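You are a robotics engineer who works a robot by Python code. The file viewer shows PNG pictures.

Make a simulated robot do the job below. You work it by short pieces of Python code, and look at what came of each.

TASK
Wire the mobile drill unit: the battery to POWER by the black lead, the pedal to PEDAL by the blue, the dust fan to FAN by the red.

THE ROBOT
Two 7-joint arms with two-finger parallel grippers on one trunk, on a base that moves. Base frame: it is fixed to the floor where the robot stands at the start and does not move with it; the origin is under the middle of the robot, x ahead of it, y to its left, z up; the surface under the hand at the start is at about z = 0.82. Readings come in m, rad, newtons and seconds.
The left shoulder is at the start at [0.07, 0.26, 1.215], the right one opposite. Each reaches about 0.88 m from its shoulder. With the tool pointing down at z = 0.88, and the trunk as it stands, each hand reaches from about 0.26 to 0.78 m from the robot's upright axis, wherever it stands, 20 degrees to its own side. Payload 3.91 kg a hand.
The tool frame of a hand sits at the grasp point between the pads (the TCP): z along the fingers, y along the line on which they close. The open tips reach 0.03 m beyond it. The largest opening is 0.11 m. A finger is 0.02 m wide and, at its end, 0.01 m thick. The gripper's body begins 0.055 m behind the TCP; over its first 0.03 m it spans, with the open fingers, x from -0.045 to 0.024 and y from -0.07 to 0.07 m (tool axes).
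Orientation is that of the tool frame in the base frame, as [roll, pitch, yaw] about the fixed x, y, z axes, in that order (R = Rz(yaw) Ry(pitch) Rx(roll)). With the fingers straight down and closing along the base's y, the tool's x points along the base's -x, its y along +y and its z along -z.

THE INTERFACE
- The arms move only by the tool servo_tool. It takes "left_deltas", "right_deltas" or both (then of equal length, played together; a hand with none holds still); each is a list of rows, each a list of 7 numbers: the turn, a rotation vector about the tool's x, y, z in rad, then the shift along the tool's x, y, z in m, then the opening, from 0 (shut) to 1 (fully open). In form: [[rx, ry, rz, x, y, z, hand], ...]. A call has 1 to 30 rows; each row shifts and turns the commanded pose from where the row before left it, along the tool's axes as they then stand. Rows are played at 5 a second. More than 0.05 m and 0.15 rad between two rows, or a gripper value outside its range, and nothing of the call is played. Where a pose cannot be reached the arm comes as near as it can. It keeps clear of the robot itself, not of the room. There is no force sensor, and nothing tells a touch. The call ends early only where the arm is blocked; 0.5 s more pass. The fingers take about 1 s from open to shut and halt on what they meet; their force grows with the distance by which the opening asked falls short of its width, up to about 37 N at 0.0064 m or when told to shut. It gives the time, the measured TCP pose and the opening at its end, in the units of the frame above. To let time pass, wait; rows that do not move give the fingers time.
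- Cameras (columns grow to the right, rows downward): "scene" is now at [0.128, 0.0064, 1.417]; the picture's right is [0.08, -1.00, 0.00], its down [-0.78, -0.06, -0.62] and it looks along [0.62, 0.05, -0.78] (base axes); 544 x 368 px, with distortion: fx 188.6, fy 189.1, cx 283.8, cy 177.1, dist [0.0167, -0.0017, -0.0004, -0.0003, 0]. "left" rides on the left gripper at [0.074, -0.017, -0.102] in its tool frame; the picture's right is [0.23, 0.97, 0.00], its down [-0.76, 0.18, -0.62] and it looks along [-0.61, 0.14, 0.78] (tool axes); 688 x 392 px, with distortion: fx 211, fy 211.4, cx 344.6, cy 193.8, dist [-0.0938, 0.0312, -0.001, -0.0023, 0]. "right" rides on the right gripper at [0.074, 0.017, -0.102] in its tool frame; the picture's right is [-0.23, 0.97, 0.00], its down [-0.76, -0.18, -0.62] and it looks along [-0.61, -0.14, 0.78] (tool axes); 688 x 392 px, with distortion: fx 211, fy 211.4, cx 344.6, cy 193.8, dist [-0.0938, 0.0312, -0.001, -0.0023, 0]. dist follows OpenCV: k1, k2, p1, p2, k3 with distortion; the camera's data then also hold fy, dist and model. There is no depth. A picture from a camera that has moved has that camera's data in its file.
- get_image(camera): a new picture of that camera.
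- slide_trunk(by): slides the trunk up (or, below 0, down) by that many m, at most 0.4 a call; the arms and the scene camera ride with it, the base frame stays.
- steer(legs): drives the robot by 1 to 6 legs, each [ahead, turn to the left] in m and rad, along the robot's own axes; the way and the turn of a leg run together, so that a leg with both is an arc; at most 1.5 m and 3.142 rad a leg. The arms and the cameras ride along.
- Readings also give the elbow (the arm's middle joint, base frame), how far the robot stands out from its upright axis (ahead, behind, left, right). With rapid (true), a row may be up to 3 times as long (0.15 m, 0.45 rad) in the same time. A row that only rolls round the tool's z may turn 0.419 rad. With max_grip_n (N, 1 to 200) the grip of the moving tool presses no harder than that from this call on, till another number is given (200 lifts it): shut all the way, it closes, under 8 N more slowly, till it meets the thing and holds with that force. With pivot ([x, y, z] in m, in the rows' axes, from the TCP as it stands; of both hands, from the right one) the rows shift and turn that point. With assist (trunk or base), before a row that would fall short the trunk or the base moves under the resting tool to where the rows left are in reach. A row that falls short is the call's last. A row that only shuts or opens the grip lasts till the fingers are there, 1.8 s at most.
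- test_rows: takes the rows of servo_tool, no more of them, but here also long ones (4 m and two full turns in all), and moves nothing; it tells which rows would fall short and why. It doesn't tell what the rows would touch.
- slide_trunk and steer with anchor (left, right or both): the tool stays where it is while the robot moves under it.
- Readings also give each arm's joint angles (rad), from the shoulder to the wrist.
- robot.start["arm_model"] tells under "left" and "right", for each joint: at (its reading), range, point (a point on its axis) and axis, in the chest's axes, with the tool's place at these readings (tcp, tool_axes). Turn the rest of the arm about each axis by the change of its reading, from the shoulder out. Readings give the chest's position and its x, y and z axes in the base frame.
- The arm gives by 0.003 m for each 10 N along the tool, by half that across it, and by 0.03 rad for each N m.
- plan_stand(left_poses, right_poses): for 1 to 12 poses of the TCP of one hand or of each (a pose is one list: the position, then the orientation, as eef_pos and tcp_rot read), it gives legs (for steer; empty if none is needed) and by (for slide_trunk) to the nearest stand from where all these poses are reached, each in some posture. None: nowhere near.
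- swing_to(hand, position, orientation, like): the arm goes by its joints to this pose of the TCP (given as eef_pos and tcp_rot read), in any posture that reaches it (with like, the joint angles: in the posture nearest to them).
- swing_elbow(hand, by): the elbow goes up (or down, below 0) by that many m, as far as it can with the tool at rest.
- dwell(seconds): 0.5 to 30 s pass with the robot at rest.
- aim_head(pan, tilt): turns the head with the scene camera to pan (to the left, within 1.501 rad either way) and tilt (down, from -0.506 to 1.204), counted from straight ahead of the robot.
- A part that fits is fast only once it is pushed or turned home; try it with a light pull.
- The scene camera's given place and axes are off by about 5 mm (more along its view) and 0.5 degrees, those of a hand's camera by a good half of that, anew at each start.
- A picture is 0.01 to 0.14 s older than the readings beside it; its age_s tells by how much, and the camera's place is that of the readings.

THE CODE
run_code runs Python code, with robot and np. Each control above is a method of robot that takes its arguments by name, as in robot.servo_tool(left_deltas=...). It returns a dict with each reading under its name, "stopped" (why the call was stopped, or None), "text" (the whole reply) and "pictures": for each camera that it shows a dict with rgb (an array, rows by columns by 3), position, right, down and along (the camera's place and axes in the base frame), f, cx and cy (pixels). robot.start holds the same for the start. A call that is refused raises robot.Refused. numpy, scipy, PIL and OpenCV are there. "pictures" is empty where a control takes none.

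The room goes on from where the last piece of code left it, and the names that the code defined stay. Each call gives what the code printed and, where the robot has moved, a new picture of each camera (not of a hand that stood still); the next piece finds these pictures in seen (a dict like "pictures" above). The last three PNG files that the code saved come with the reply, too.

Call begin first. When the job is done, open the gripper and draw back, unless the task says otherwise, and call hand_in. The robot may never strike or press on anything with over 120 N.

Request:
begin()

```text
The code runs in /workdir/runs/start0.
time_s: 0.0
left_eef_pos: [0.4953, 0.3702, 1.1159]
left_tcp_rot: [-3.141, -0.002, 3.141]
left_grip_width: 0.1098
left_joint angles: [2.269, 0.792, -2.094, 1.822, -1.461, 0.456, 2.499]
left_elbow: [0.2991, 0.5104, 1.3865]
right_eef_pos: [0.3783, -0.0793, 1.1784]
right_tcp_rot: [3.141, 0.0, -3.141]
right_grip_width: 0.1099
right_joint angles: [2.185, 0.255, -1.477, 2.098, -1.459, 0.637, -2.803]
right_elbow: [0.3747, -0.3253, 1.4316]
trunk travel left (down, up): [-0.725, 0.215]
robot x, y, heading: [0.0014, 0.0005, 0.001]
stands out: [0.549, 0.284, 0.592, 0.391]
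chest position: [0.0006, -0.0, 1.215]
chest axes: [[1.0, 0.0, -0.0002], [0.0, 1.0, -0.0001], [0.0002, 0.0001, 1.0]]
head pan, tilt: [0.08, 0.895]
at 0 s; pictures: scene, right, left
```

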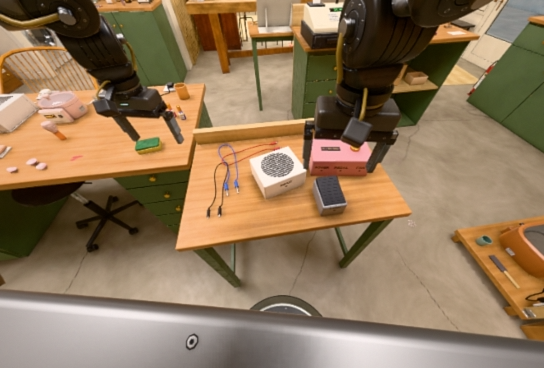

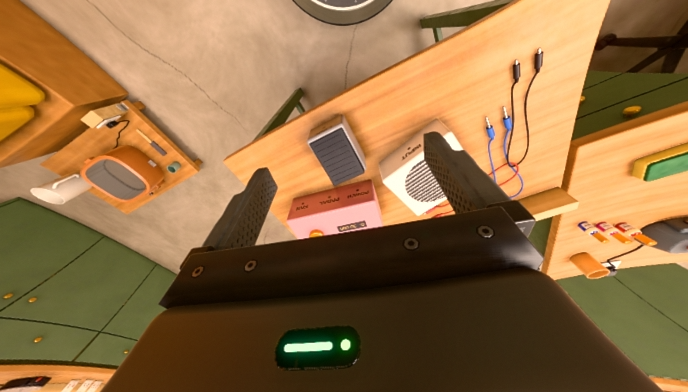

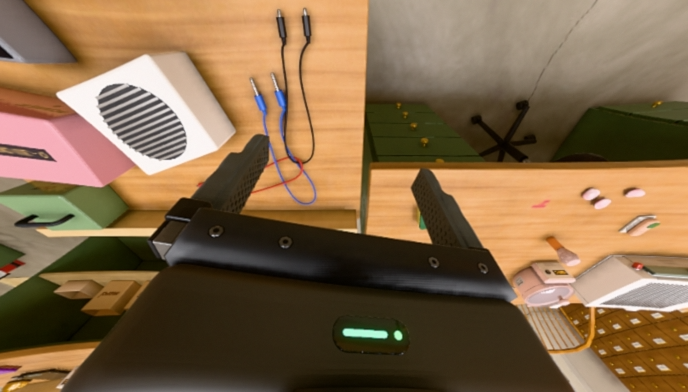

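```python
from PIL import Image
import cv2
s=robot.start
print(s.keys())
for k,v in s['pictures'].items():
    print(k,{a:b for a,b in v.items() if a!='rgb'})
print(s['arm_model'])
def up(p,name,box=None,sc=3):
    im=Image.fromarray(p['rgb'] if isinstance(p,dict) else p)
    if box: im=im.crop(box)
    im=im.resize((int(im.width*sc),int(im.height*sc)),Image.BICUBIC); im.save(name)
up(s['pictures']['scene'],'a.png',(160,90,430,270),5)
up(s['pictures']['right'],'b.png',(220,0,620,260),3.5)
up(s['pictures']['left'],'c.png',(0,0,380,260),3.5)
```

```text
dict_keys(['stopped', 'text', 'time_s', 'left_eef_pos', 'left_tcp_rot', 'left_grip_width', 'left_joint angles', 'left_elbow', 'right_eef_pos', 'right_tcp_rot', 'right_grip_width', 'right_joint angles', 'right_elbow', 'trunk travel left (down, up)', 'robot x, y, heading', 'stands out', 'chest position', 'chest axes', 'head pan, tilt', 'pictures', 'arm_model'])
scene {'position': array([0.128 , 0.0064, 1.417 ]), 'right': array([ 8.080e-02, -9.967e-01,  1.000e-04]), 'down': array([-0.7781, -0.0632, -0.6249]), 'along': array([ 0.6229,  0.0504, -0.7807]), 'f': 188.6, 'cx': 283.8, 'cy': 177.1, 'fy': 189.1, 'dist': array([ 0.0167, -0.0017, -0.0004, -0.0003,  0.    ]), 'model': 'radial', 'age_s': 0.078}
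right {'position': array([ 0.3061, -0.0624,  1.2812]), 'right': array([2.279e-01, 9.737e-01, 8.000e-04]), 'down': array([ 0.7621, -0.1788,  0.6224]), 'along': array([ 0.6061, -0.1412, -0.7827]), 'f': 211.0, 'cx': 344.6, 'cy': 193.8, 'fy': 211.4, 'dist': array([-0.0938,  0.0312, -0.001 , -0.0023,  0.    ]), 'model': 'radial', 'age_s': 0.096}
left {'position': array([0.4214, 0.3525, 1.22  ]), 'right': array([-2.265e-01,  9.740e-01, -7.000e-04]), 'down': array([0.761 , 0.1774, 0.624 ]), 'along': array([ 0.6079,  0.1408, -0.7814]), 'f': 211.0, 'cx': 344.6, 'cy': 193.8, 'fy': 211.4, 'dist': array([-0.0938,  0.0312, -0.001 , -0.0023,  0.    ]), 'model': 'radial', 'age_s': 0.102}
{'left': {'at': [2.2684, 0.79151, -2.09387, 1.82143, -1.45997, 0.4564, 2.49861], 'range': [[-1.15192, 2.96706], [-0.40143, 2.56563], [-2.56563, 2.56563], [0.03491, 2.51327], [-1.46608, 1.46608], [-2.00713, 2.00713], [-3.00197, 3.00197]], 'point': [[0.0698, 0.1876, 0.0001], [0.0698, 0.26, 0.0001], [0.1309, 0.3408, 0.0514], [0.2981, 0.5103, 0.1714], [0.4678, 0.3492, 0.1621], [0.4951, 0.3697, 0.0925], [0.4951, 0.3697, 0.0375]], 'axis': [[0.0, -1.0, -0.0001], [-0.6426, -0.0001, 0.7662], [-0.5384, -0.7114, -0.4516], [0.2843, 0.3512, -0.8921], [-0.7183, -0.5382, -0.4408], [-0.5996, 0.8003, 0.0], [-0.0001, 0.0, 1.0]], 'slides': [False, False, False, False, False, False, False], 'tcp': [0.4951, 0.3697, -0.0975], 'tool_axes': [[-1.0, -0.0001, -0.0001], [-0.0001, 1.0, 0.0], [0.0001, 0.0, -1.0]]}, 'right': {'at': [2.18585, 0.25464, -1.47585, 2.09754, -1.45997, 0.63652, -2.803], 'range': [[-1.15192, 2.96706], [-0.40143, 2.56563], [-2.56563, 2.56563], [0.03491, 2.51327], [-1.46608, 1.46608], [-2.00713, 2.00713], [-3.00197, 3.00197]], 'point': [[0.0698, -0.1879, 0.0001], [0.0698, -0.2603, 0.0001], [0.1595, -0.2889,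 0.0634], [0.3735, -0.3258, 0.2183], [0.3349, -0.0949, 0.2161], [0.3784, -0.0796, 0.1538], [0.3784, -0.0795, 0.0988]], 'axis': [[0.0, -1.0, -0.0001], [0.5771, 0.0001, -0.8167], [0.7903, -0.252, 0.5584], [-0.594, -0.0919, 0.7992], [0.7586, 0.2666, 0.5945], [-0.3317, 0.9434, 0.0003], [0.0001, 0.0004, -1.0]], 'slides': [False, False, False, False, False, False, False], 'tcp': [0.3784, -0.0795, -0.0362], 'tool_axes': [[-1.0, 0.0005, -0.0001], [0.0005, 1.0, 0.0004], [0.0001, 0.0004, -1.0]]}}
at 0 s; pictures: a.png, b.png, c.png
```

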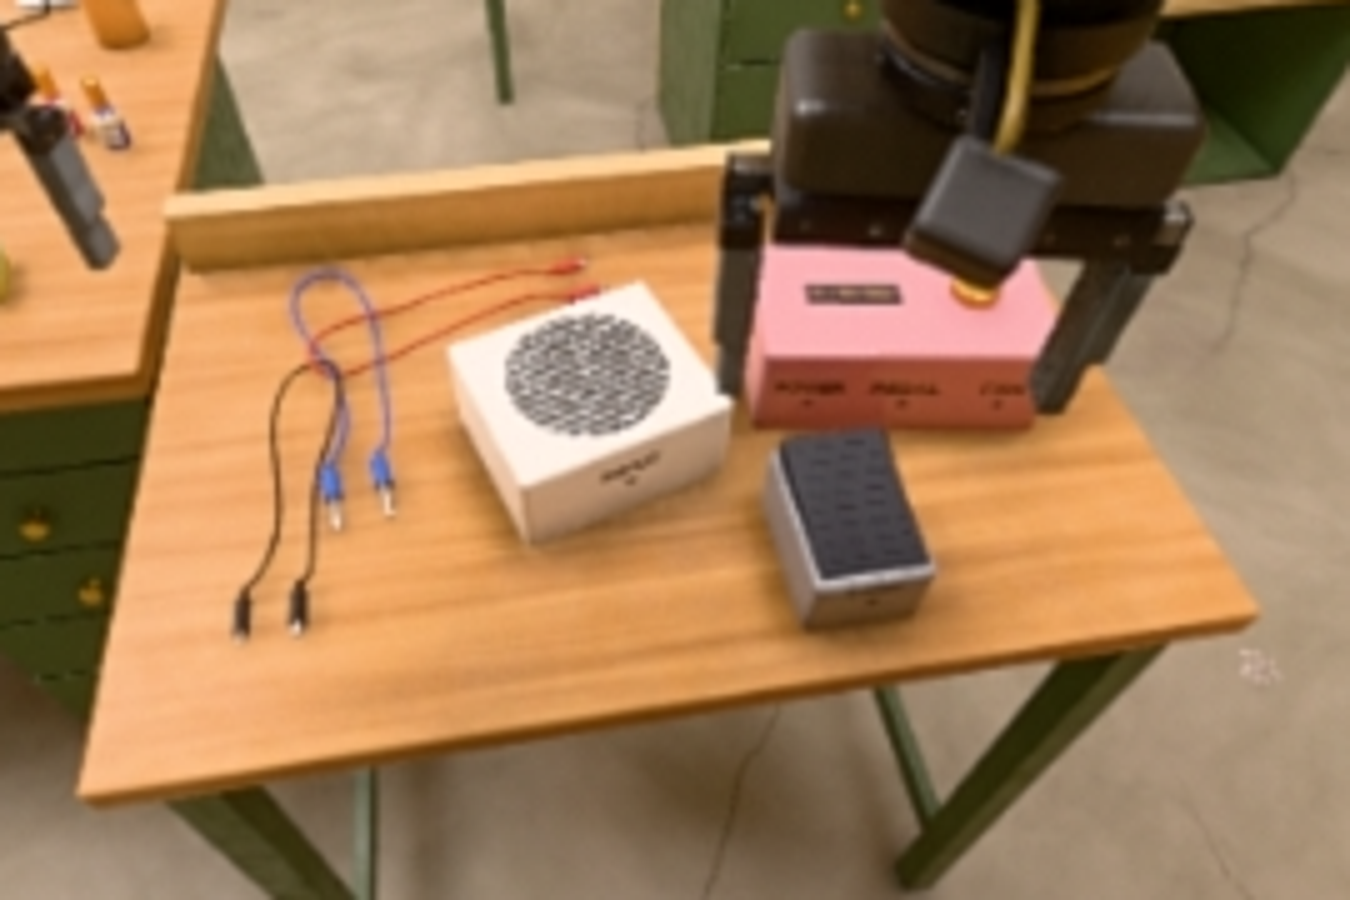

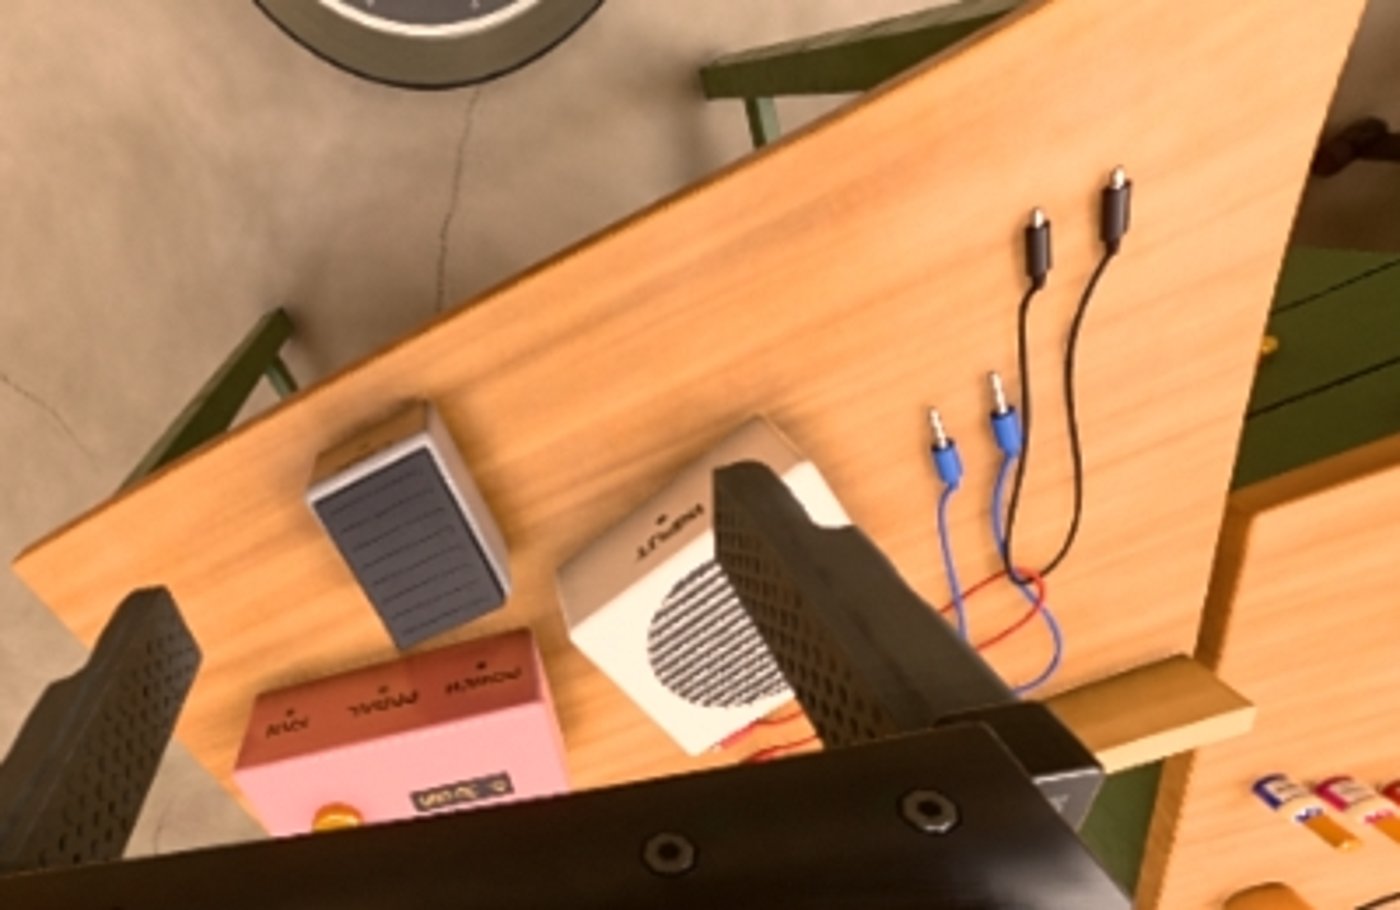

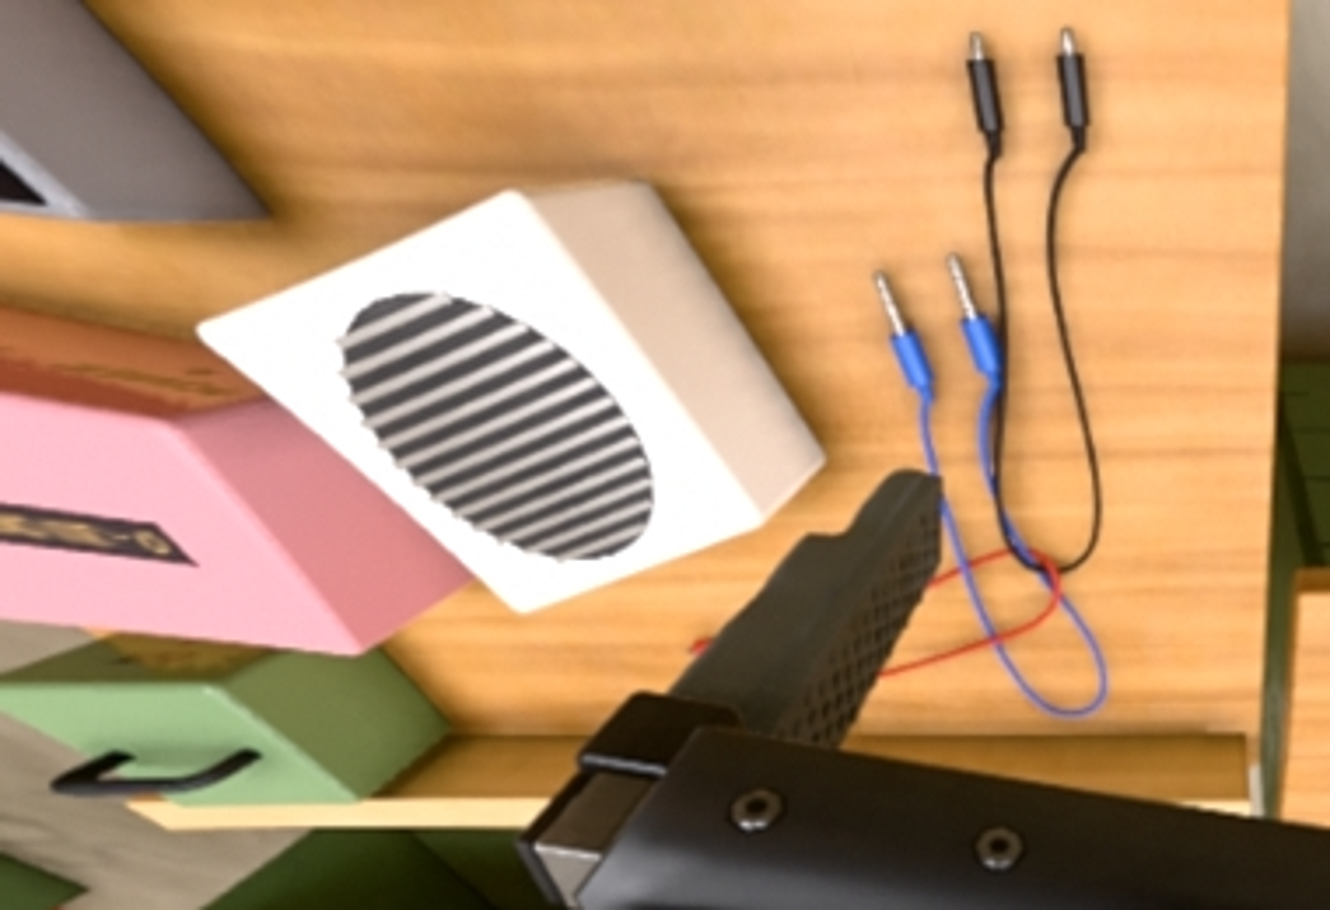

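```python
from scipy.spatial.transform import Rotation as Rot
import time
np.set_printoptions(precision=4,suppress=True)
def Kd(p): return np.array([[p['f'],0,p['cx']],[0,p['fy'],p['cy']],[0,0,1.]]), np.array(p['dist'],float)
def Rc(p):
    M=np.array([p['right'],p['down'],p['along']]).T
    u,_,vt=np.linalg.svd(M); return u@vt
def ray(p,uv):
    K,d=Kd(p)
    n=cv2.undistortPointsIter(np.array([[uv]],float),K,d,None,None,(cv2.TERM_CRITERIA_COUNT|cv2.TERM_CRITERIA_EPS,100,1e-10))[0,0]
    v=Rc(p)@np.array([n[0],n[1],1.]); return np.array(p['position']),v/np.linalg.norm(v)
def onz(p,uv,z):
    o,v=ray(p,uv); return o+v*(z-o[2])/v[2]
def onplane(p,uv,p0,n):
    o,v=ray(p,uv); return o+v*np.dot(np.array(p0)-o,n)/np.dot(v,n)
def proj(p,X):
    K,d=Kd(p); X=np.atleast_2d(X).astype(float)
    Y=(X-np.array(p['position']))@Rc(p)
    uv,_=cv2.projectPoints(Y,np.zeros(3),np.zeros(3),K,d); return uv[:,0].squeeze()
def tri(obs):
    A=np.zeros((3,3));b=np.zeros(3)
    for p,uv in obs:
        o,v=ray(p,uv);M=np.eye(3)-np.outer(v,v);A+=M;b+=M@o
    X=np.linalg.solve(A,b)
    return X,[np.round(proj(p,X)-np.array(uv),1) for p,uv in obs]
P=s['pictures']
S,Rr,L=P['scene'],P['right'],P['left']
def fa(x,y): return (160+x/5-.4,90+y/5-.4)
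def fb(x,y): return (220+x/3.5-.36,y/3.5-.36)
def fc(x,y): return (x/3.5-.36,y/3.5-.36)
print('blk tip1',tri([(S,fa(242,640)),(Rr,fb(1118,168)),(L,fc(1066,28))]))
print('blk tip2',tri([(S,fa(297,634)),(Rr,fb(1038,208)),(L,fc(976,34))]))
print('blu tip1',tri([(S,fa(337,528)),(Rr,fb(994,372)),(L,fc(953,254))]))
print('blu tip2',tri([(S,fa(390,516)),(Rr,fb(933,407)),(L,fc(878,271))]))
print('fan sock',tri([(S,fa(631,480)),(Rr,fb(662,520))]))
print('POWER',tri([(S,fa(808,403)),(Rr,fb(482,665))]))
print('PEDAL',tri([(S,fa(901,403)),(Rr,fb(384,690))]))
print('FAN',tri([(S,fa(997,405)),(Rr,fb(290,712))]))
print('fan corner',tri([(S,fa(522,487)),(Rr,fb(808,460)),(L,fc(512,190))]))
for n,xy in dict(c1=(80,797),c2=(1258,614),c3=(185,272),red1=(585,262),red2=(600,290),ped=(810,628),ped2=(915,612)).items(): print(n,onz(S,fa(*xy),.82))
```

```text
blk tip1 (array([0.4038, 0.2893, 0.8254]), [array([-0.1, -0.3]), array([-0.8,  0.4]), array([ 0.4, -1. ])])
blk tip2 (array([0.4133, 0.2531, 0.8239]), [array([ 0.2, -0.7]), array([-0.6, -0.1]), array([ 0.9, -1.3])])
blu tip1 (array([0.5001, 0.2475, 0.8259]), [array([ 0.5, -0.7]), array([-0. , -0.6]), array([ 0.9, -0.9])])
blu tip2 (array([0.5148, 0.2116, 0.8256]), [array([ 0.3, -0.9]), array([-0.4, -0.6]), array([ 0.9, -1.1])])
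fan sock (array([0.5541, 0.0338, 0.833 ]), [array([-0.1, -0.2]), array([-0.3, -0.3])])
POWER (array([ 0.6691, -0.1104,  0.8032]), [array([-0.1, -0.1]), array([-0.2, -0.2])])
PEDAL (array([ 0.6998, -0.201 ,  0.7745]), [array([0.4, 0.1]), array([0.5, 0.1])])
FAN (array([ 0.681 , -0.276 ,  0.8028]), [array([ 0.9, -0.2]), array([ 1.1, -0.6])])
fan corner (array([0.4976, 0.1021, 0.8991]), [array([ 0.5, -1. ]), array([-0. , -0.7]), array([ 1.2, -1.5])])
c1 [0.2942 0.3552 0.82  ]
c2 [ 0.4827 -0.4131  0.82  ]
c3 [0.7688 0.4686 0.82  ]
red1 [0.8142 0.0963 0.82  ]
red2 [0.7767 0.0784 0.82  ]
ped [ 0.4457 -0.1002  0.82  ]
ped2 [ 0.4643 -0.1745  0.82  ]
at 0 s; pictures: none, as the robot has not moved
```

```python
ST={k:v for k,v in s.items()}
GR={'left':1.0,'right':1.0}
LOG=[]
def upd(r):
    for k,v in r.items():
        if k not in('pictures',): ST[k]=v
    if r.get('stopped'): print('STOPPED:',r['stopped'])
    return r
def pose(h):
    return np.array(ST[h+'_eef_pos'],float),Rot.from_euler('xyz',ST[h+'_tcp_rot']).as_matrix()
def Rdown(yaw=0,pitch=0,roll=0):
    # yaw (deg) of the 'forward' direction (-tool x); pitch>0: fingers lean toward forward
    R0=np.diag([-1.,1,-1])
    return Rot.from_euler('z',yaw,degrees=True).as_matrix()@Rot.from_euler('y',-pitch,degrees=True).as_matrix()@Rot.from_euler('x',roll,degrees=True).as_matrix()@R0
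def rows_between(p0,R0,p1,R1,g,step=0.03,rstep=0.12,n=None):
    rv=Rot.from_matrix(R0.T@R1).as_rotvec()
    if n is None: n=max(1,int(np.ceil(max(np.linalg.norm(p1-p0)/step,np.linalg.norm(rv)/rstep))))
    rows=[];R=R0.copy()
    for i in range(n):
        dp=R.T@((p1-p0)/n)
        rows.append([*map(float,rv/n),*map(float,dp),float(g)])
        R=R@Rot.from_rotvec(rv/n).as_matrix()
    return rows
def path_rows(h,wps,g=None,step=0.03,rstep=0.12):
    p,R=pose(h);rows=[]
    if g is None:g=GR[h]
    for p1,R1 in wps:
        p1=p if p1 is None else np.array(p1,float);R1=R if R1 is None else R1
        rows+=rows_between(p,R,p1,R1,g,step,rstep);p,R=p1,R1
    return rows,p,R
def play(h,rows,**kw):
    r=None
    for i in range(0,len(rows),30):
        r=upd(robot.servo_tool(**{h+'_deltas':rows[i:i+30]},**kw))
        if r.get('stopped'):break
    GR[h]=rows[-1][6]
    return r
def path(h,wps,g=None,step=0.03,rstep=0.12,quiet=False,**kw):
    rows,p,R=path_rows(h,wps,g,step,rstep)
    r=play(h,rows,**kw)
    pm,Rm=pose(h)
    if not quiet: print(h,'at',pm,'err mm',np.round((pm-p)*1e3,1),'rot err deg',np.round(np.degrees(Rot.from_matrix(Rm@R.T).as_rotvec()),2),'w',ST[h+'_grip_width'])
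    return r
def move(h,p=None,R=None,g=None,**kw): return path(h,[(p,R)],g,**kw)
def test(h,wps,step=0.03):
    rows,p,R=path_rows(h,wps,None,10,10)
    r=robot.test_rows(**{h+'_deltas':rows}); print(r['text'] if isinstance(r,dict) else r); return r
def grip(h,g,**kw):
    r=play(h,[[0,0,0,0,0,0,float(g)]],**kw); print('width',ST[h+'_grip_width']); return r
def pic(c):
    r=robot.get_image(camera=c); upd(r); return r['pictures'][c]
test('right',[([0.62,-0.2,1.12],Rdown(0))])
r=move('right',[0.62,-0.2,1.12],Rdown(0))
print(r['text']); print(r['pictures'].keys())
```

```text
right hand would fall short: row 1 (row 1: joint 3, 7 at its end (1 is at the shoulder); short by 0.148 m and 0.0 rad; another posture of the arm reaches the last pose; with assist the robot looks for a place from which the rows are in reach)
right at [ 0.4917 -0.1359  1.1521] err mm [-128.3   64.1   32.1] rot err deg [0.03 0.11 0.03] w 0.1099
time_s: 1.6
left_eef_pos: [0.4955, 0.37, 1.1159]
left_tcp_rot: [-3.141, -0.002, 3.141]
left_grip_width: 0.1098
left_joint angles: [2.269, 0.791, -2.094, 1.82, -1.461, 0.457, 2.498]
left_elbow: [0.2989, 0.5097, 1.3836]
right_eef_pos: [0.4917, -0.1359, 1.1521]
right_tcp_rot: [3.141, -0.002, -3.141]
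right_grip_width: 0.1099
right_joint angles: [2.594, 0.079, -2.559, 1.874, -0.494, 0.766, -3.016]
right_elbow: [0.29, -0.2713, 1.5234]
right hand out of reach, approached as far as the arm can: row 5 (row 5: joint 3, 7 at its end (1 is at the shoulder); short by 0.009 m and 0.0 rad)
right joints allow a turn about the tool's z of: [6.283, 0.0]
trunk travel left (down, up): [-0.725, 0.215]
robot x, y, heading: [0.0014, 0.0005, 0.001]
stands out: [0.549, 0.284, 0.591, 0.343]
chest position: [0.0004, -0.0004, 1.2145]
chest axes: [[1.0, -0.0002, 0.0], [0.0002, 1.0, 0.0001], [0.0, -0.0001, 1.0]]
head pan, tilt: [0.08, 0.895]
dict_keys([])
at 2 s; pictures: scene, right
```

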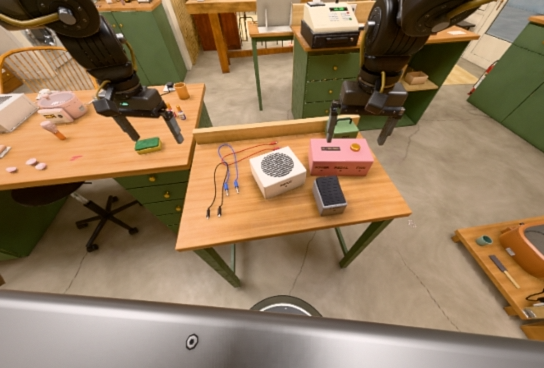

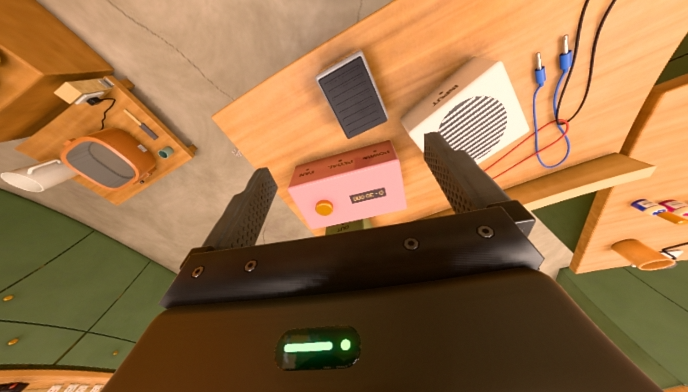

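```python
from scipy.optimize import least_squares
AM=s['arm_model']
def fk(h,q,full=False):
    m=AM[h];T=np.eye(4);pts=[]
    for i in range(7):
        a=np.array(m['axis'][i]);a/=np.linalg.norm(a);p=np.array(m['point'][i])
        pts.append(T[:3,:3]@p+T[:3,3])
        R=Rot.from_rotvec(a*(q[i]-m['at'][i])).as_matrix()
        Ti=np.eye(4);Ti[:3,:3]=R;Ti[:3,3]=p-R@p;T=T@Ti
    p=T[:3,:3]@np.array(m['tcp'])+T[:3,3];R=T[:3,:3]@np.array(m['tool_axes']).T
    return (p,R,pts) if full else (p,R)
def chest(): return np.array(ST['chest position']),np.array(ST['chest axes']).T
def ik(h,p,R,n=30,ch=None,seed=0,q0=None):
    c,C=chest() if ch is None else ch
    pc=C.T@(np.array(p)-c);Rcx=C.T@R
    rg=np.array(AM[h]['range']);mid=rg.mean(1);half=(rg[:,1]-rg[:,0])/2
    rng=np.random.default_rng(seed);out=[]
    def f(q):
        a,B=fk(h,q)
        return np.r_[(a-pc)*10,Rot.from_matrix(B@Rcx.T).as_rotvec()*3,0.03*((q-mid)/half)**3]
    for i in range(n):
        qi=rg[:,0]+rng.random(7)*(2*half) if (q0 is None or i>0) else np.clip(q0,rg[:,0]+1e-3,rg[:,1]-1e-3)
        o=least_squares(f,qi,bounds=(rg[:,0],rg[:,1]),max_nfev=60)
        if np.linalg.norm(o.fun[:6])<0.02:
            q=o.x
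            if not any(np.abs(q-z[1]).max()<0.25 for z in out):
                out.append((np.min(half-np.abs(q-mid)),q,C@fk(h,q,True)[2][3]+c))
    out.sort(key=lambda z:-z[0]);return out
c,C=chest();p,R=fk('right',ST['right_joint angles']);print(C@p+c,pose('right')[0])
t=time.time()
for h,p,R in [('right',[0.62,-0.2,1.12],Rdown(0)),('right',[0.6,-0.15,0.86],Rdown(0)),('right',[0.6,-0.15,0.86],Rdown(180)),('right',[0.6,-0.15,0.86],Rdown(0,30)),('left',[0.45,0.25,0.85],Rdown(0)),('left',[0.45,0.25,0.85],Rdown(180))]:
    print(h,p)
    for m,q,e in ik(h,p,R,n=14): print('  ',round(m,2),np.round(q,2),np.round(e,2))
print(time.time()-t)
up(seen['scene'],'a.png',(160,90,430,270),5)
up(seen['right'],'b.png',(260,20,620,260),3.5)
```

```text
[ 0.4919 -0.1369  1.1529] [ 0.4917 -0.1359  1.1521]
right [0.62, -0.2, 1.12]
   0.24 [ 2.16  0.2  -2.26  1.25 -1.23  0.72  2.55] [ 0.39 -0.31  1.41]
   0.04 [ 2.22 -0.36  2.45  1.27  1.16  0.75 -2.36] [ 0.37 -0.14  1.41]
right [0.6, -0.15, 0.86]
   0.27 [ 1.58  0.21 -1.97  1.23 -1.2   0.14  2.62] [ 0.45 -0.31  1.21]
right [0.6, -0.15, 0.86]
   0.35 [ 1.63  0.19 -2.07  1.26 -1.12  0.2  -0.47] [ 0.45 -0.31  1.22]
right [0.6, -0.15, 0.86]
   0.34 [ 0.47  0.09 -0.54  1.75  0.47 -1.67  0.08] [ 0.26 -0.28  0.89]
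   0.24 [ 1.4   0.4  -1.72  1.68 -1.18 -0.67  2.76] [ 0.43 -0.38  1.15]
left [0.45, 0.25, 0.85]
   0.09 [ 1.61  0.62 -2.03  1.99 -1.16 -0.14  2.91] [0.4  0.46 1.21]
left [0.45, 0.25, 0.85]
   0.35 [ 1.64  0.6  -2.08  2.   -1.12 -0.14 -0.22] [0.4  0.45 1.22]
5.0651915073394775
at 2 s; pictures: a.png, b.png
```

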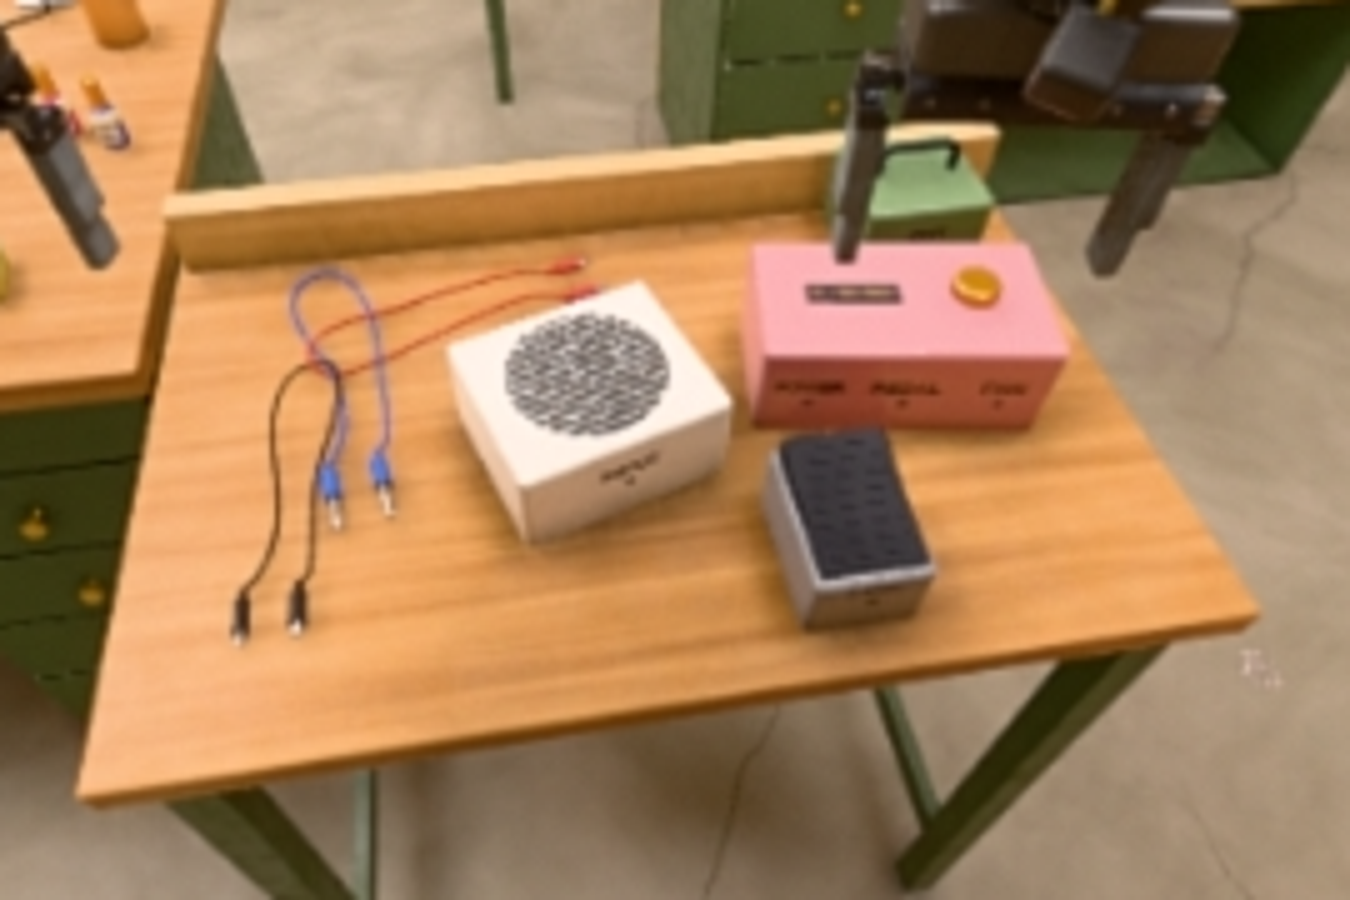

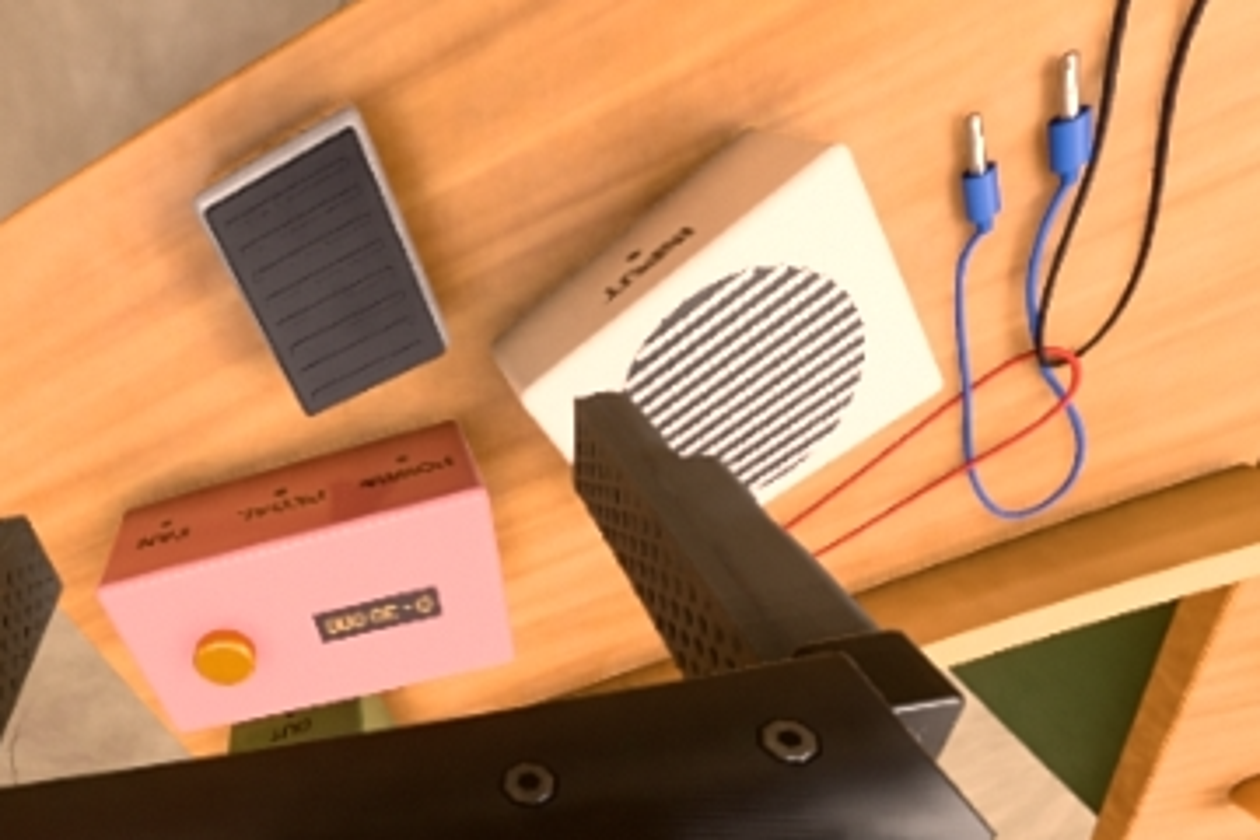

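```python
def eul(R): return [float(x) for x in Rot.from_matrix(R).as_euler('xyz')]
def swing(h,p,R,like=None):
    kw={} if like is None else {'like':[float(x) for x in like]}
    r=upd(robot.swing_to(hand=h,position=[float(x) for x in p],orientation=eul(R),**kw))
    print(h,pose(h)[0],np.round(ST[h+'_joint angles'],2));return r
V={}
V['S0']=S;V['R0']=Rr;V['L0']=L;V['S1']=seen['scene'];V['R1']=seen['right']
r=swing('right',[0.62,-0.2,1.14],Rdown(10),[2.16,0.2,-2.26,1.25,-1.23,0.72,2.4])
print(r['text'])
V['R2']=pic('right');up(V['R2'],'a.png',(100,0,600,260),2.8)
r=move('right',[0.70,-0.2,1.08],Rdown(10,10))
V['R3']=pic('right');up(V['R3'],'b.png',(100,0,600,260),2.8)
```

```text
right [ 0.6196 -0.1999  1.1408] [ 2.17  0.19 -2.23  1.21 -1.3   0.73  2.31]
time_s: 7.8
left_eef_pos: [0.4954, 0.3703, 1.1158]
left_tcp_rot: [-3.141, -0.002, 3.141]
left_grip_width: 0.1098
left_joint angles: [2.269, 0.791, -2.094, 1.82, -1.461, 0.457, 2.498]
left_elbow: [0.2964, 0.5116, 1.3856]
right_eef_pos: [0.6196, -0.1999, 1.1408]
right_tcp_rot: [-3.139, 0.001, -2.964]
right_grip_width: 0.1099
right_joint angles: [2.173, 0.188, -2.232, 1.206, -1.302, 0.733, 2.309]
right_elbow: [0.3935, -0.3072, 1.4116]
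trunk travel left (down, up): [-0.725, 0.215]
robot x, y, heading: [0.0014, 0.0005, 0.001]
stands out: [0.673, 0.284, 0.592, 0.39]
chest position: [0.0005, -0.0001, 1.2148]
chest axes: [[1.0, 0.0, -0.0001], [0.0, 1.0, -0.0001], [0.0001, 0.0001, 1.0]]
head pan, tilt: [0.08, 0.895]
right at [ 0.701  -0.1998  1.0776] err mm [ 1.   0.2 -2.4] rot err deg [ 0.03  0.33 -0.15] w 0.1099
at 9 s; pictures: scene, right, a.png, b.png
```

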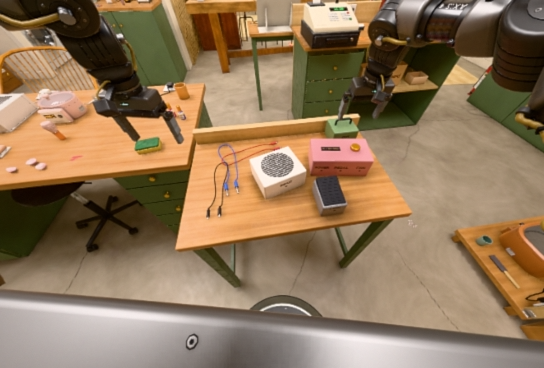

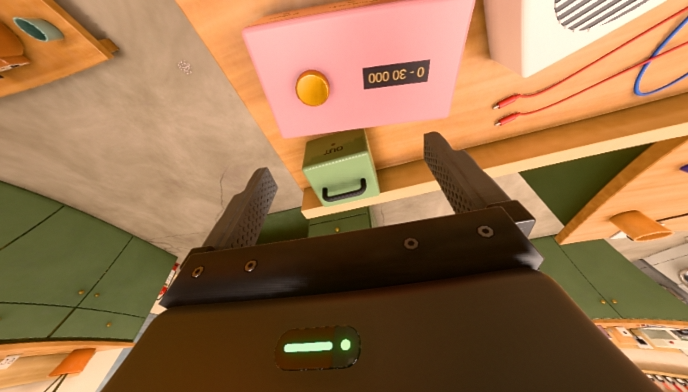

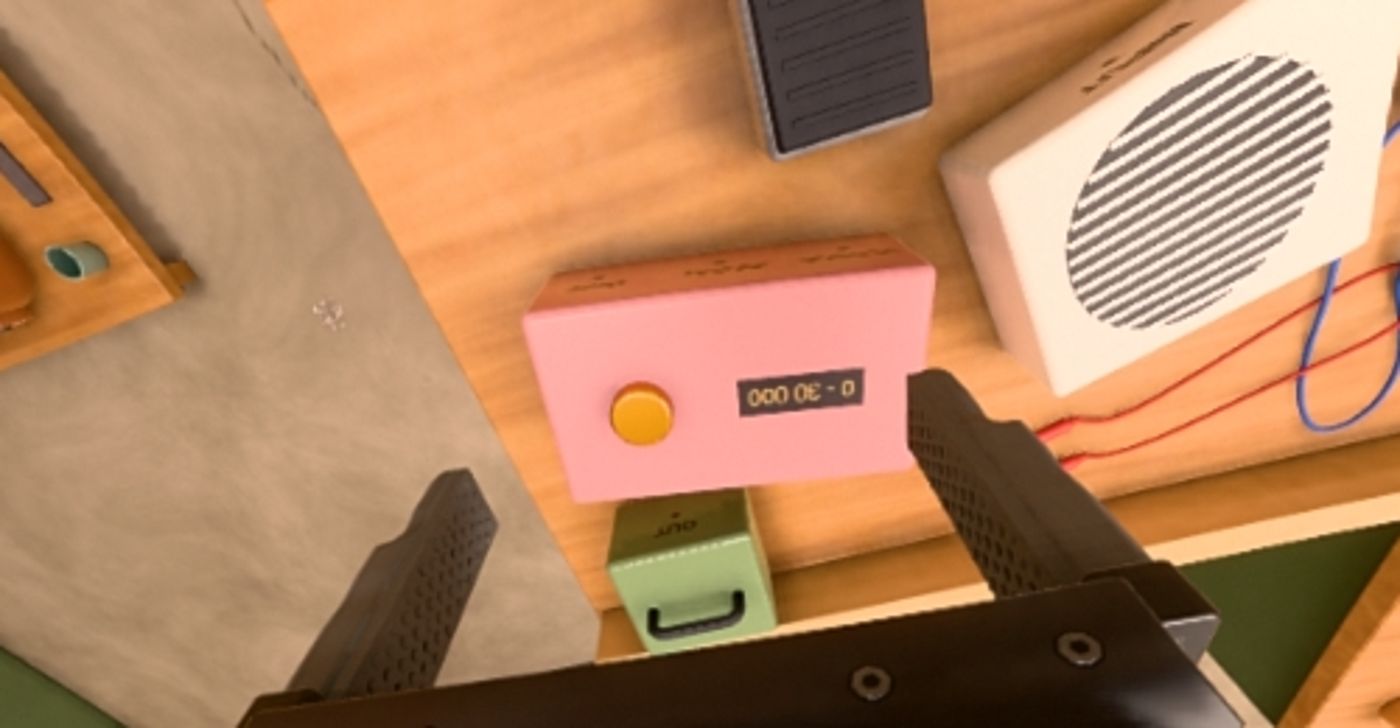

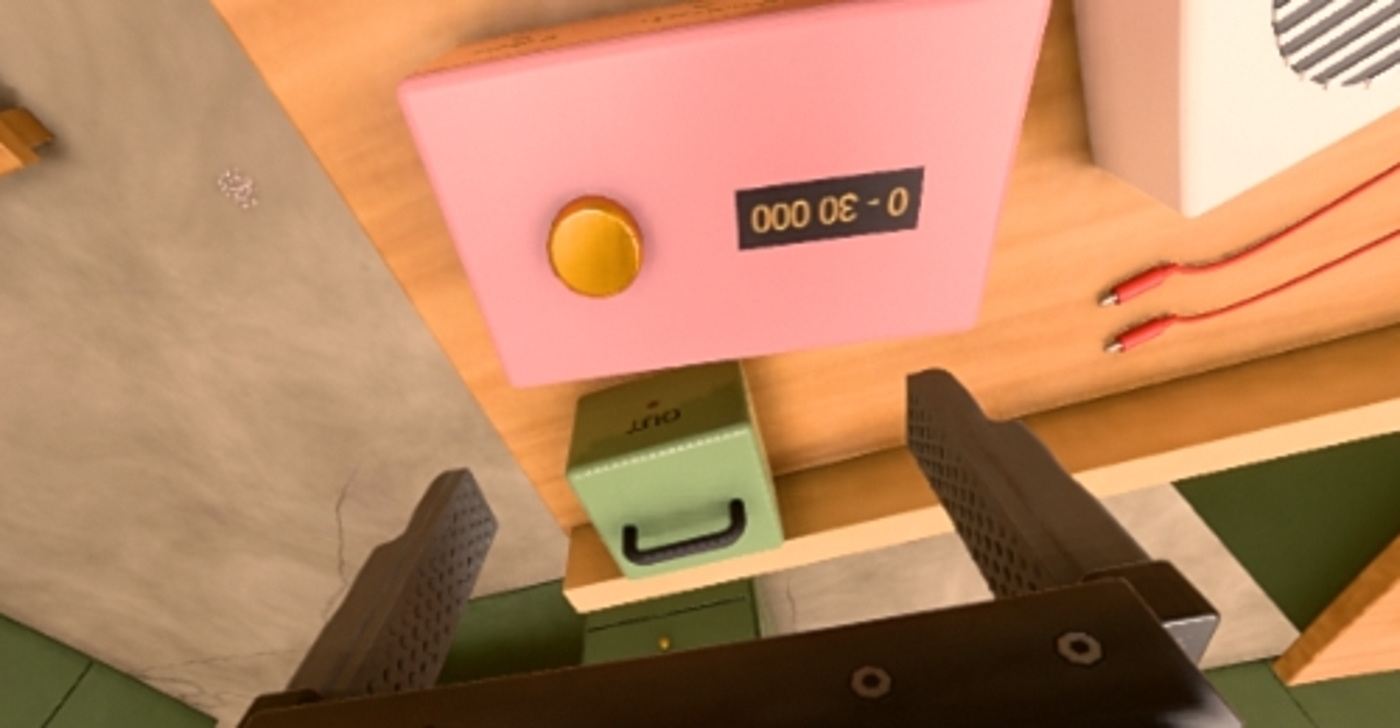

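```python
def F(x0,y0,sc): return lambda x,y:(x0+(x+.5)/sc-.5,y0+(y+.5)/sc-.5)
g=F(100,0,2.8);f1=F(260,20,3.5);fs=F(160,90,5)
def T(n,*o):
    X,e=tri([(V[k],uv) for k,uv in o]);print(n,X,np.round(np.array(e),1).tolist());return X
pk=[T('pink FR',('R1',f1(98,590)),('R2',g(524,320)),('R3',g(398,92)),('S1',fs(1070,354))),
T('pink FL',('R1',f1(484,487)),('R2',g(935,266)),('S1',fs(765,358))),
T('pink BR',('R1',f1(180,731)),('R2',g(576,502)),('R3',g(513,387)),('S1',fs(1027,243))),
T('pink BL',('R1',f1(513,657)),('R3',g(975,328)),('S1',fs(752,246)))]
T('bat sock',('R1',f1(290,714)),('R2',g(676,515)),('R3',g(653,404)))
T('bat FR',('R2',g(608,570)),('R3',g(567,472)))
T('bat FL',('R2',g(749,532)),('R3',g(750,426)))
T('bat BL',('R2',g(777,626)),('R3',g(783,545)))
T('POWER',('R0',fb(482,665)),('R1',f1(402,459)),('R2',g(850,246)),('S1',fs(808,403)))
T('PEDAL',('R0',fb(384,690)),('R1',f1(280,492)),('R2',g(719,262)),('S1',fs(901,403)))
T('FAN',('R0',fb(290,712)),('R1',f1(166,524)),('R2',g(599,278)),('S1',fs(997,405)))
T('INPUT',('R0',fb(662,520)),('R1',f1(633,256)),('R2',g(1110,62)),('S1',fs(631,480)))
T('fanFR',('R0',fb(571,634)),('R1',f1(522,395)),('R2',g(992,174)),('S1',fs(730,400)),('L0',fc(197,330)))
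T('fanBR',('R0',fb(695,755)),('R2',g(1060,397)),('R3',g(1188,217)),('S1',fs(642,281)),('L0',fc(524,612)))
T('fanBL',('R1',f1(944,388)),('R2',g(1367,242)),('S1',fs(447,348)),('L0',fc(760,524)))
T('ped BR',('R0',fb(402,650)),('R1',f1(310,415)),('R2',g(778,158)),('S1',fs(884,429)))
T('ped BL',('R0',fb(506,603)),('R1',f1(445,352)),('R2',g(932,108)),('S1',fs(780,440)))
T('ped FL',('R0',fb(428,435)),('R1',f1(355,108)),('S1',fs(815,588)))
T('ped FR',('R0',fb(305,497)),('R1',f1(195,203)),('S1',fs(934,572)))
T('red1',('R3',g(1104,349)),('S1',fs(587,262)))
print(onz(V['R3'],g(1100,303),.825),onz(V['R3'],g(1104,349),.825))
r=move('left',[0.60,0.29,0.96],Rdown(-10,0))
V['L1']=pic('left');up(V['L1'],'a.png',(130,0,560,260),3.2)
print(ST['left_joint angles'])
```

```text
pink FR [ 0.647  -0.2939  0.9019] [[0.9, -0.7], [-0.1, -0.7], [2.1, 1.6], [1.1, -0.3]]
pink FL [ 0.6304 -0.0633  0.8972] [[1.0, -1.4], [-1.3, 0.4], [0.2, -0.5]]
pink BR [ 0.7766 -0.2859  0.8999] [[1.0, -0.9], [-0.4, 0.0], [0.6, 0.3], [0.8, -0.3]]
pink BL [ 0.7558 -0.0539  0.9024] [[1.2, -1.2], [-2.1, -0.9], [0.2, -0.9]]
bat sock [ 0.8173 -0.2181  0.8637] [[0.4, 0.2], [-0.1, -0.1], [-0.4, -0.3]]
bat FR [ 0.8301 -0.2684  0.9096] [[0.1, -0.8], [-0.1, 1.0]]
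bat FL [ 0.8043 -0.1639  0.908 ] [[0.2, 0.5], [-0.2, -0.7]]
bat BL [ 0.8675 -0.1456  0.9401] [[-0.3, 0.3], [0.4, -0.4]]
POWER [ 0.6272 -0.1029  0.8553] [[0.4, -1.0], [1.1, -0.9], [-1.8, 0.1], [0.4, -1.0]]
PEDAL [ 0.6361 -0.1798  0.8502] [[0.2, -1.4], [1.1, -0.5], [0.0, 0.9], [1.1, -0.7]]
FAN [ 0.6417 -0.2563  0.8494] [[0.4, -1.2], [1.1, -0.8], [-0.1, 0.7], [1.2, -0.8]]
INPUT [0.5405 0.0306 0.8531] [[0.1, -1.3], [0.8, -0.1], [-0.8, 0.9], [0.4, -0.5]]
fanFR [ 0.5846 -0.0401  0.8983] [[0.1, -0.6], [1.3, 0.3], [0.0, -0.1], [1.0, -0.4], [1.6, -0.5]]
fanBR [0.7094 0.036  0.8991] [[-0.0, -1.1], [0.3, -0.7], [-1.2, 0.7], [0.0, -1.0], [-0.1, -0.3]]
fanBL [0.6233 0.1781 0.8994] [[-0.0, -0.8], [-0.2, -0.9], [0.4, -1.3], [1.3, -1.1]]
ped BR [ 0.5762 -0.1497  0.8881] [[-0.3, -1.7], [0.4, 0.4], [0.0, 0.3], [0.3, -0.8]]
ped BL [ 0.5563 -0.0754  0.8909] [[0.6, -1.1], [1.1, -0.1], [-1.0, 0.3], [0.7, -0.5]]
ped FL [ 0.4474 -0.0991  0.8725] [[0.7, -1.6], [1.2, 1.3], [1.1, -0.1]]
ped FR [ 0.4682 -0.1795  0.8698] [[0.7, -1.5], [1.2, 0.8], [1.2, -0.3]]
red1 [0.8241 0.0964 0.8144] [[-0.8, -1.2], [-0.2, -0.6]]
[0.7868 0.072  0.825 ] [0.8204 0.0904 0.825 ]
left at [0.5995 0.2924 0.9605] err mm [-0.5  2.4  0.5] rot err deg [ 0.16  0.03 -0.12] w 0.1098
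[1.887, 0.475, -2.189, 1.435, -1.145, 0.34, 2.34]
at 11 s; pictures: scene, left, a.png
```

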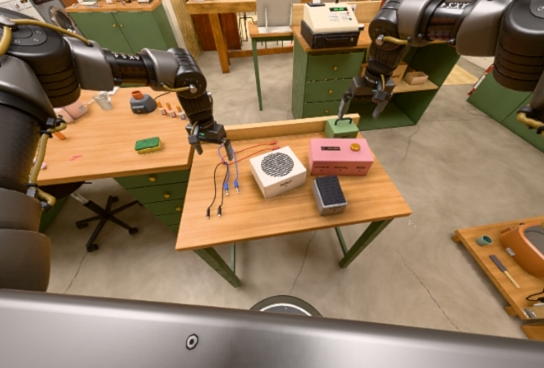

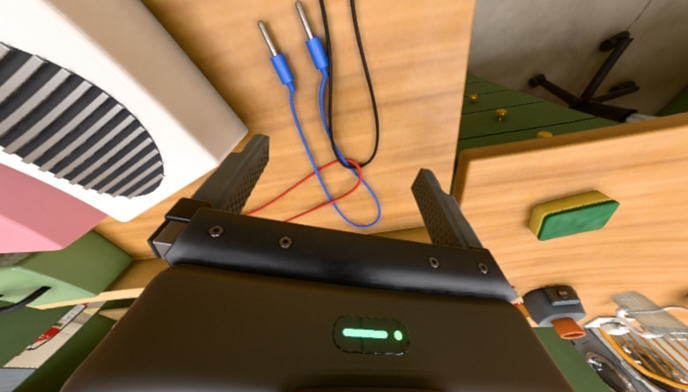

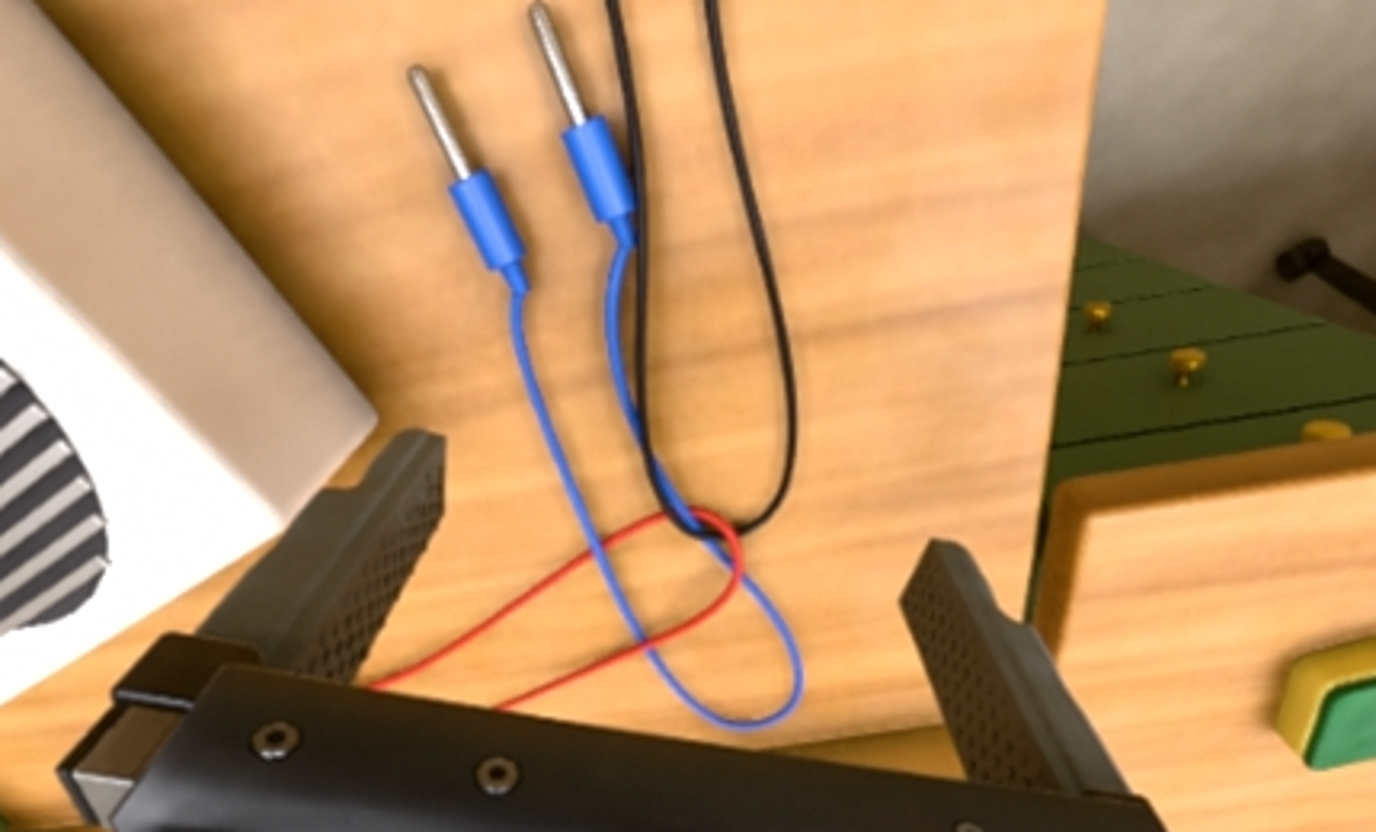

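```python
r=move('left',[0.675,0.305,0.885],Rdown(-10,0))
V['L2']=pic('left');up(V['L2'],'a.png',(240,20,460,200),6)
print(ST['left_joint angles'])
```

```text
left at [0.6755 0.304  0.8865] err mm [ 0.5 -1.   1.5] rot err deg [ 0.07 -0.13 -0.06] w 0.1098
[1.646, 0.278, -2.211, 0.82, -1.136, 0.461, 2.019]
at 13 s; pictures: scene, left, a.png
```

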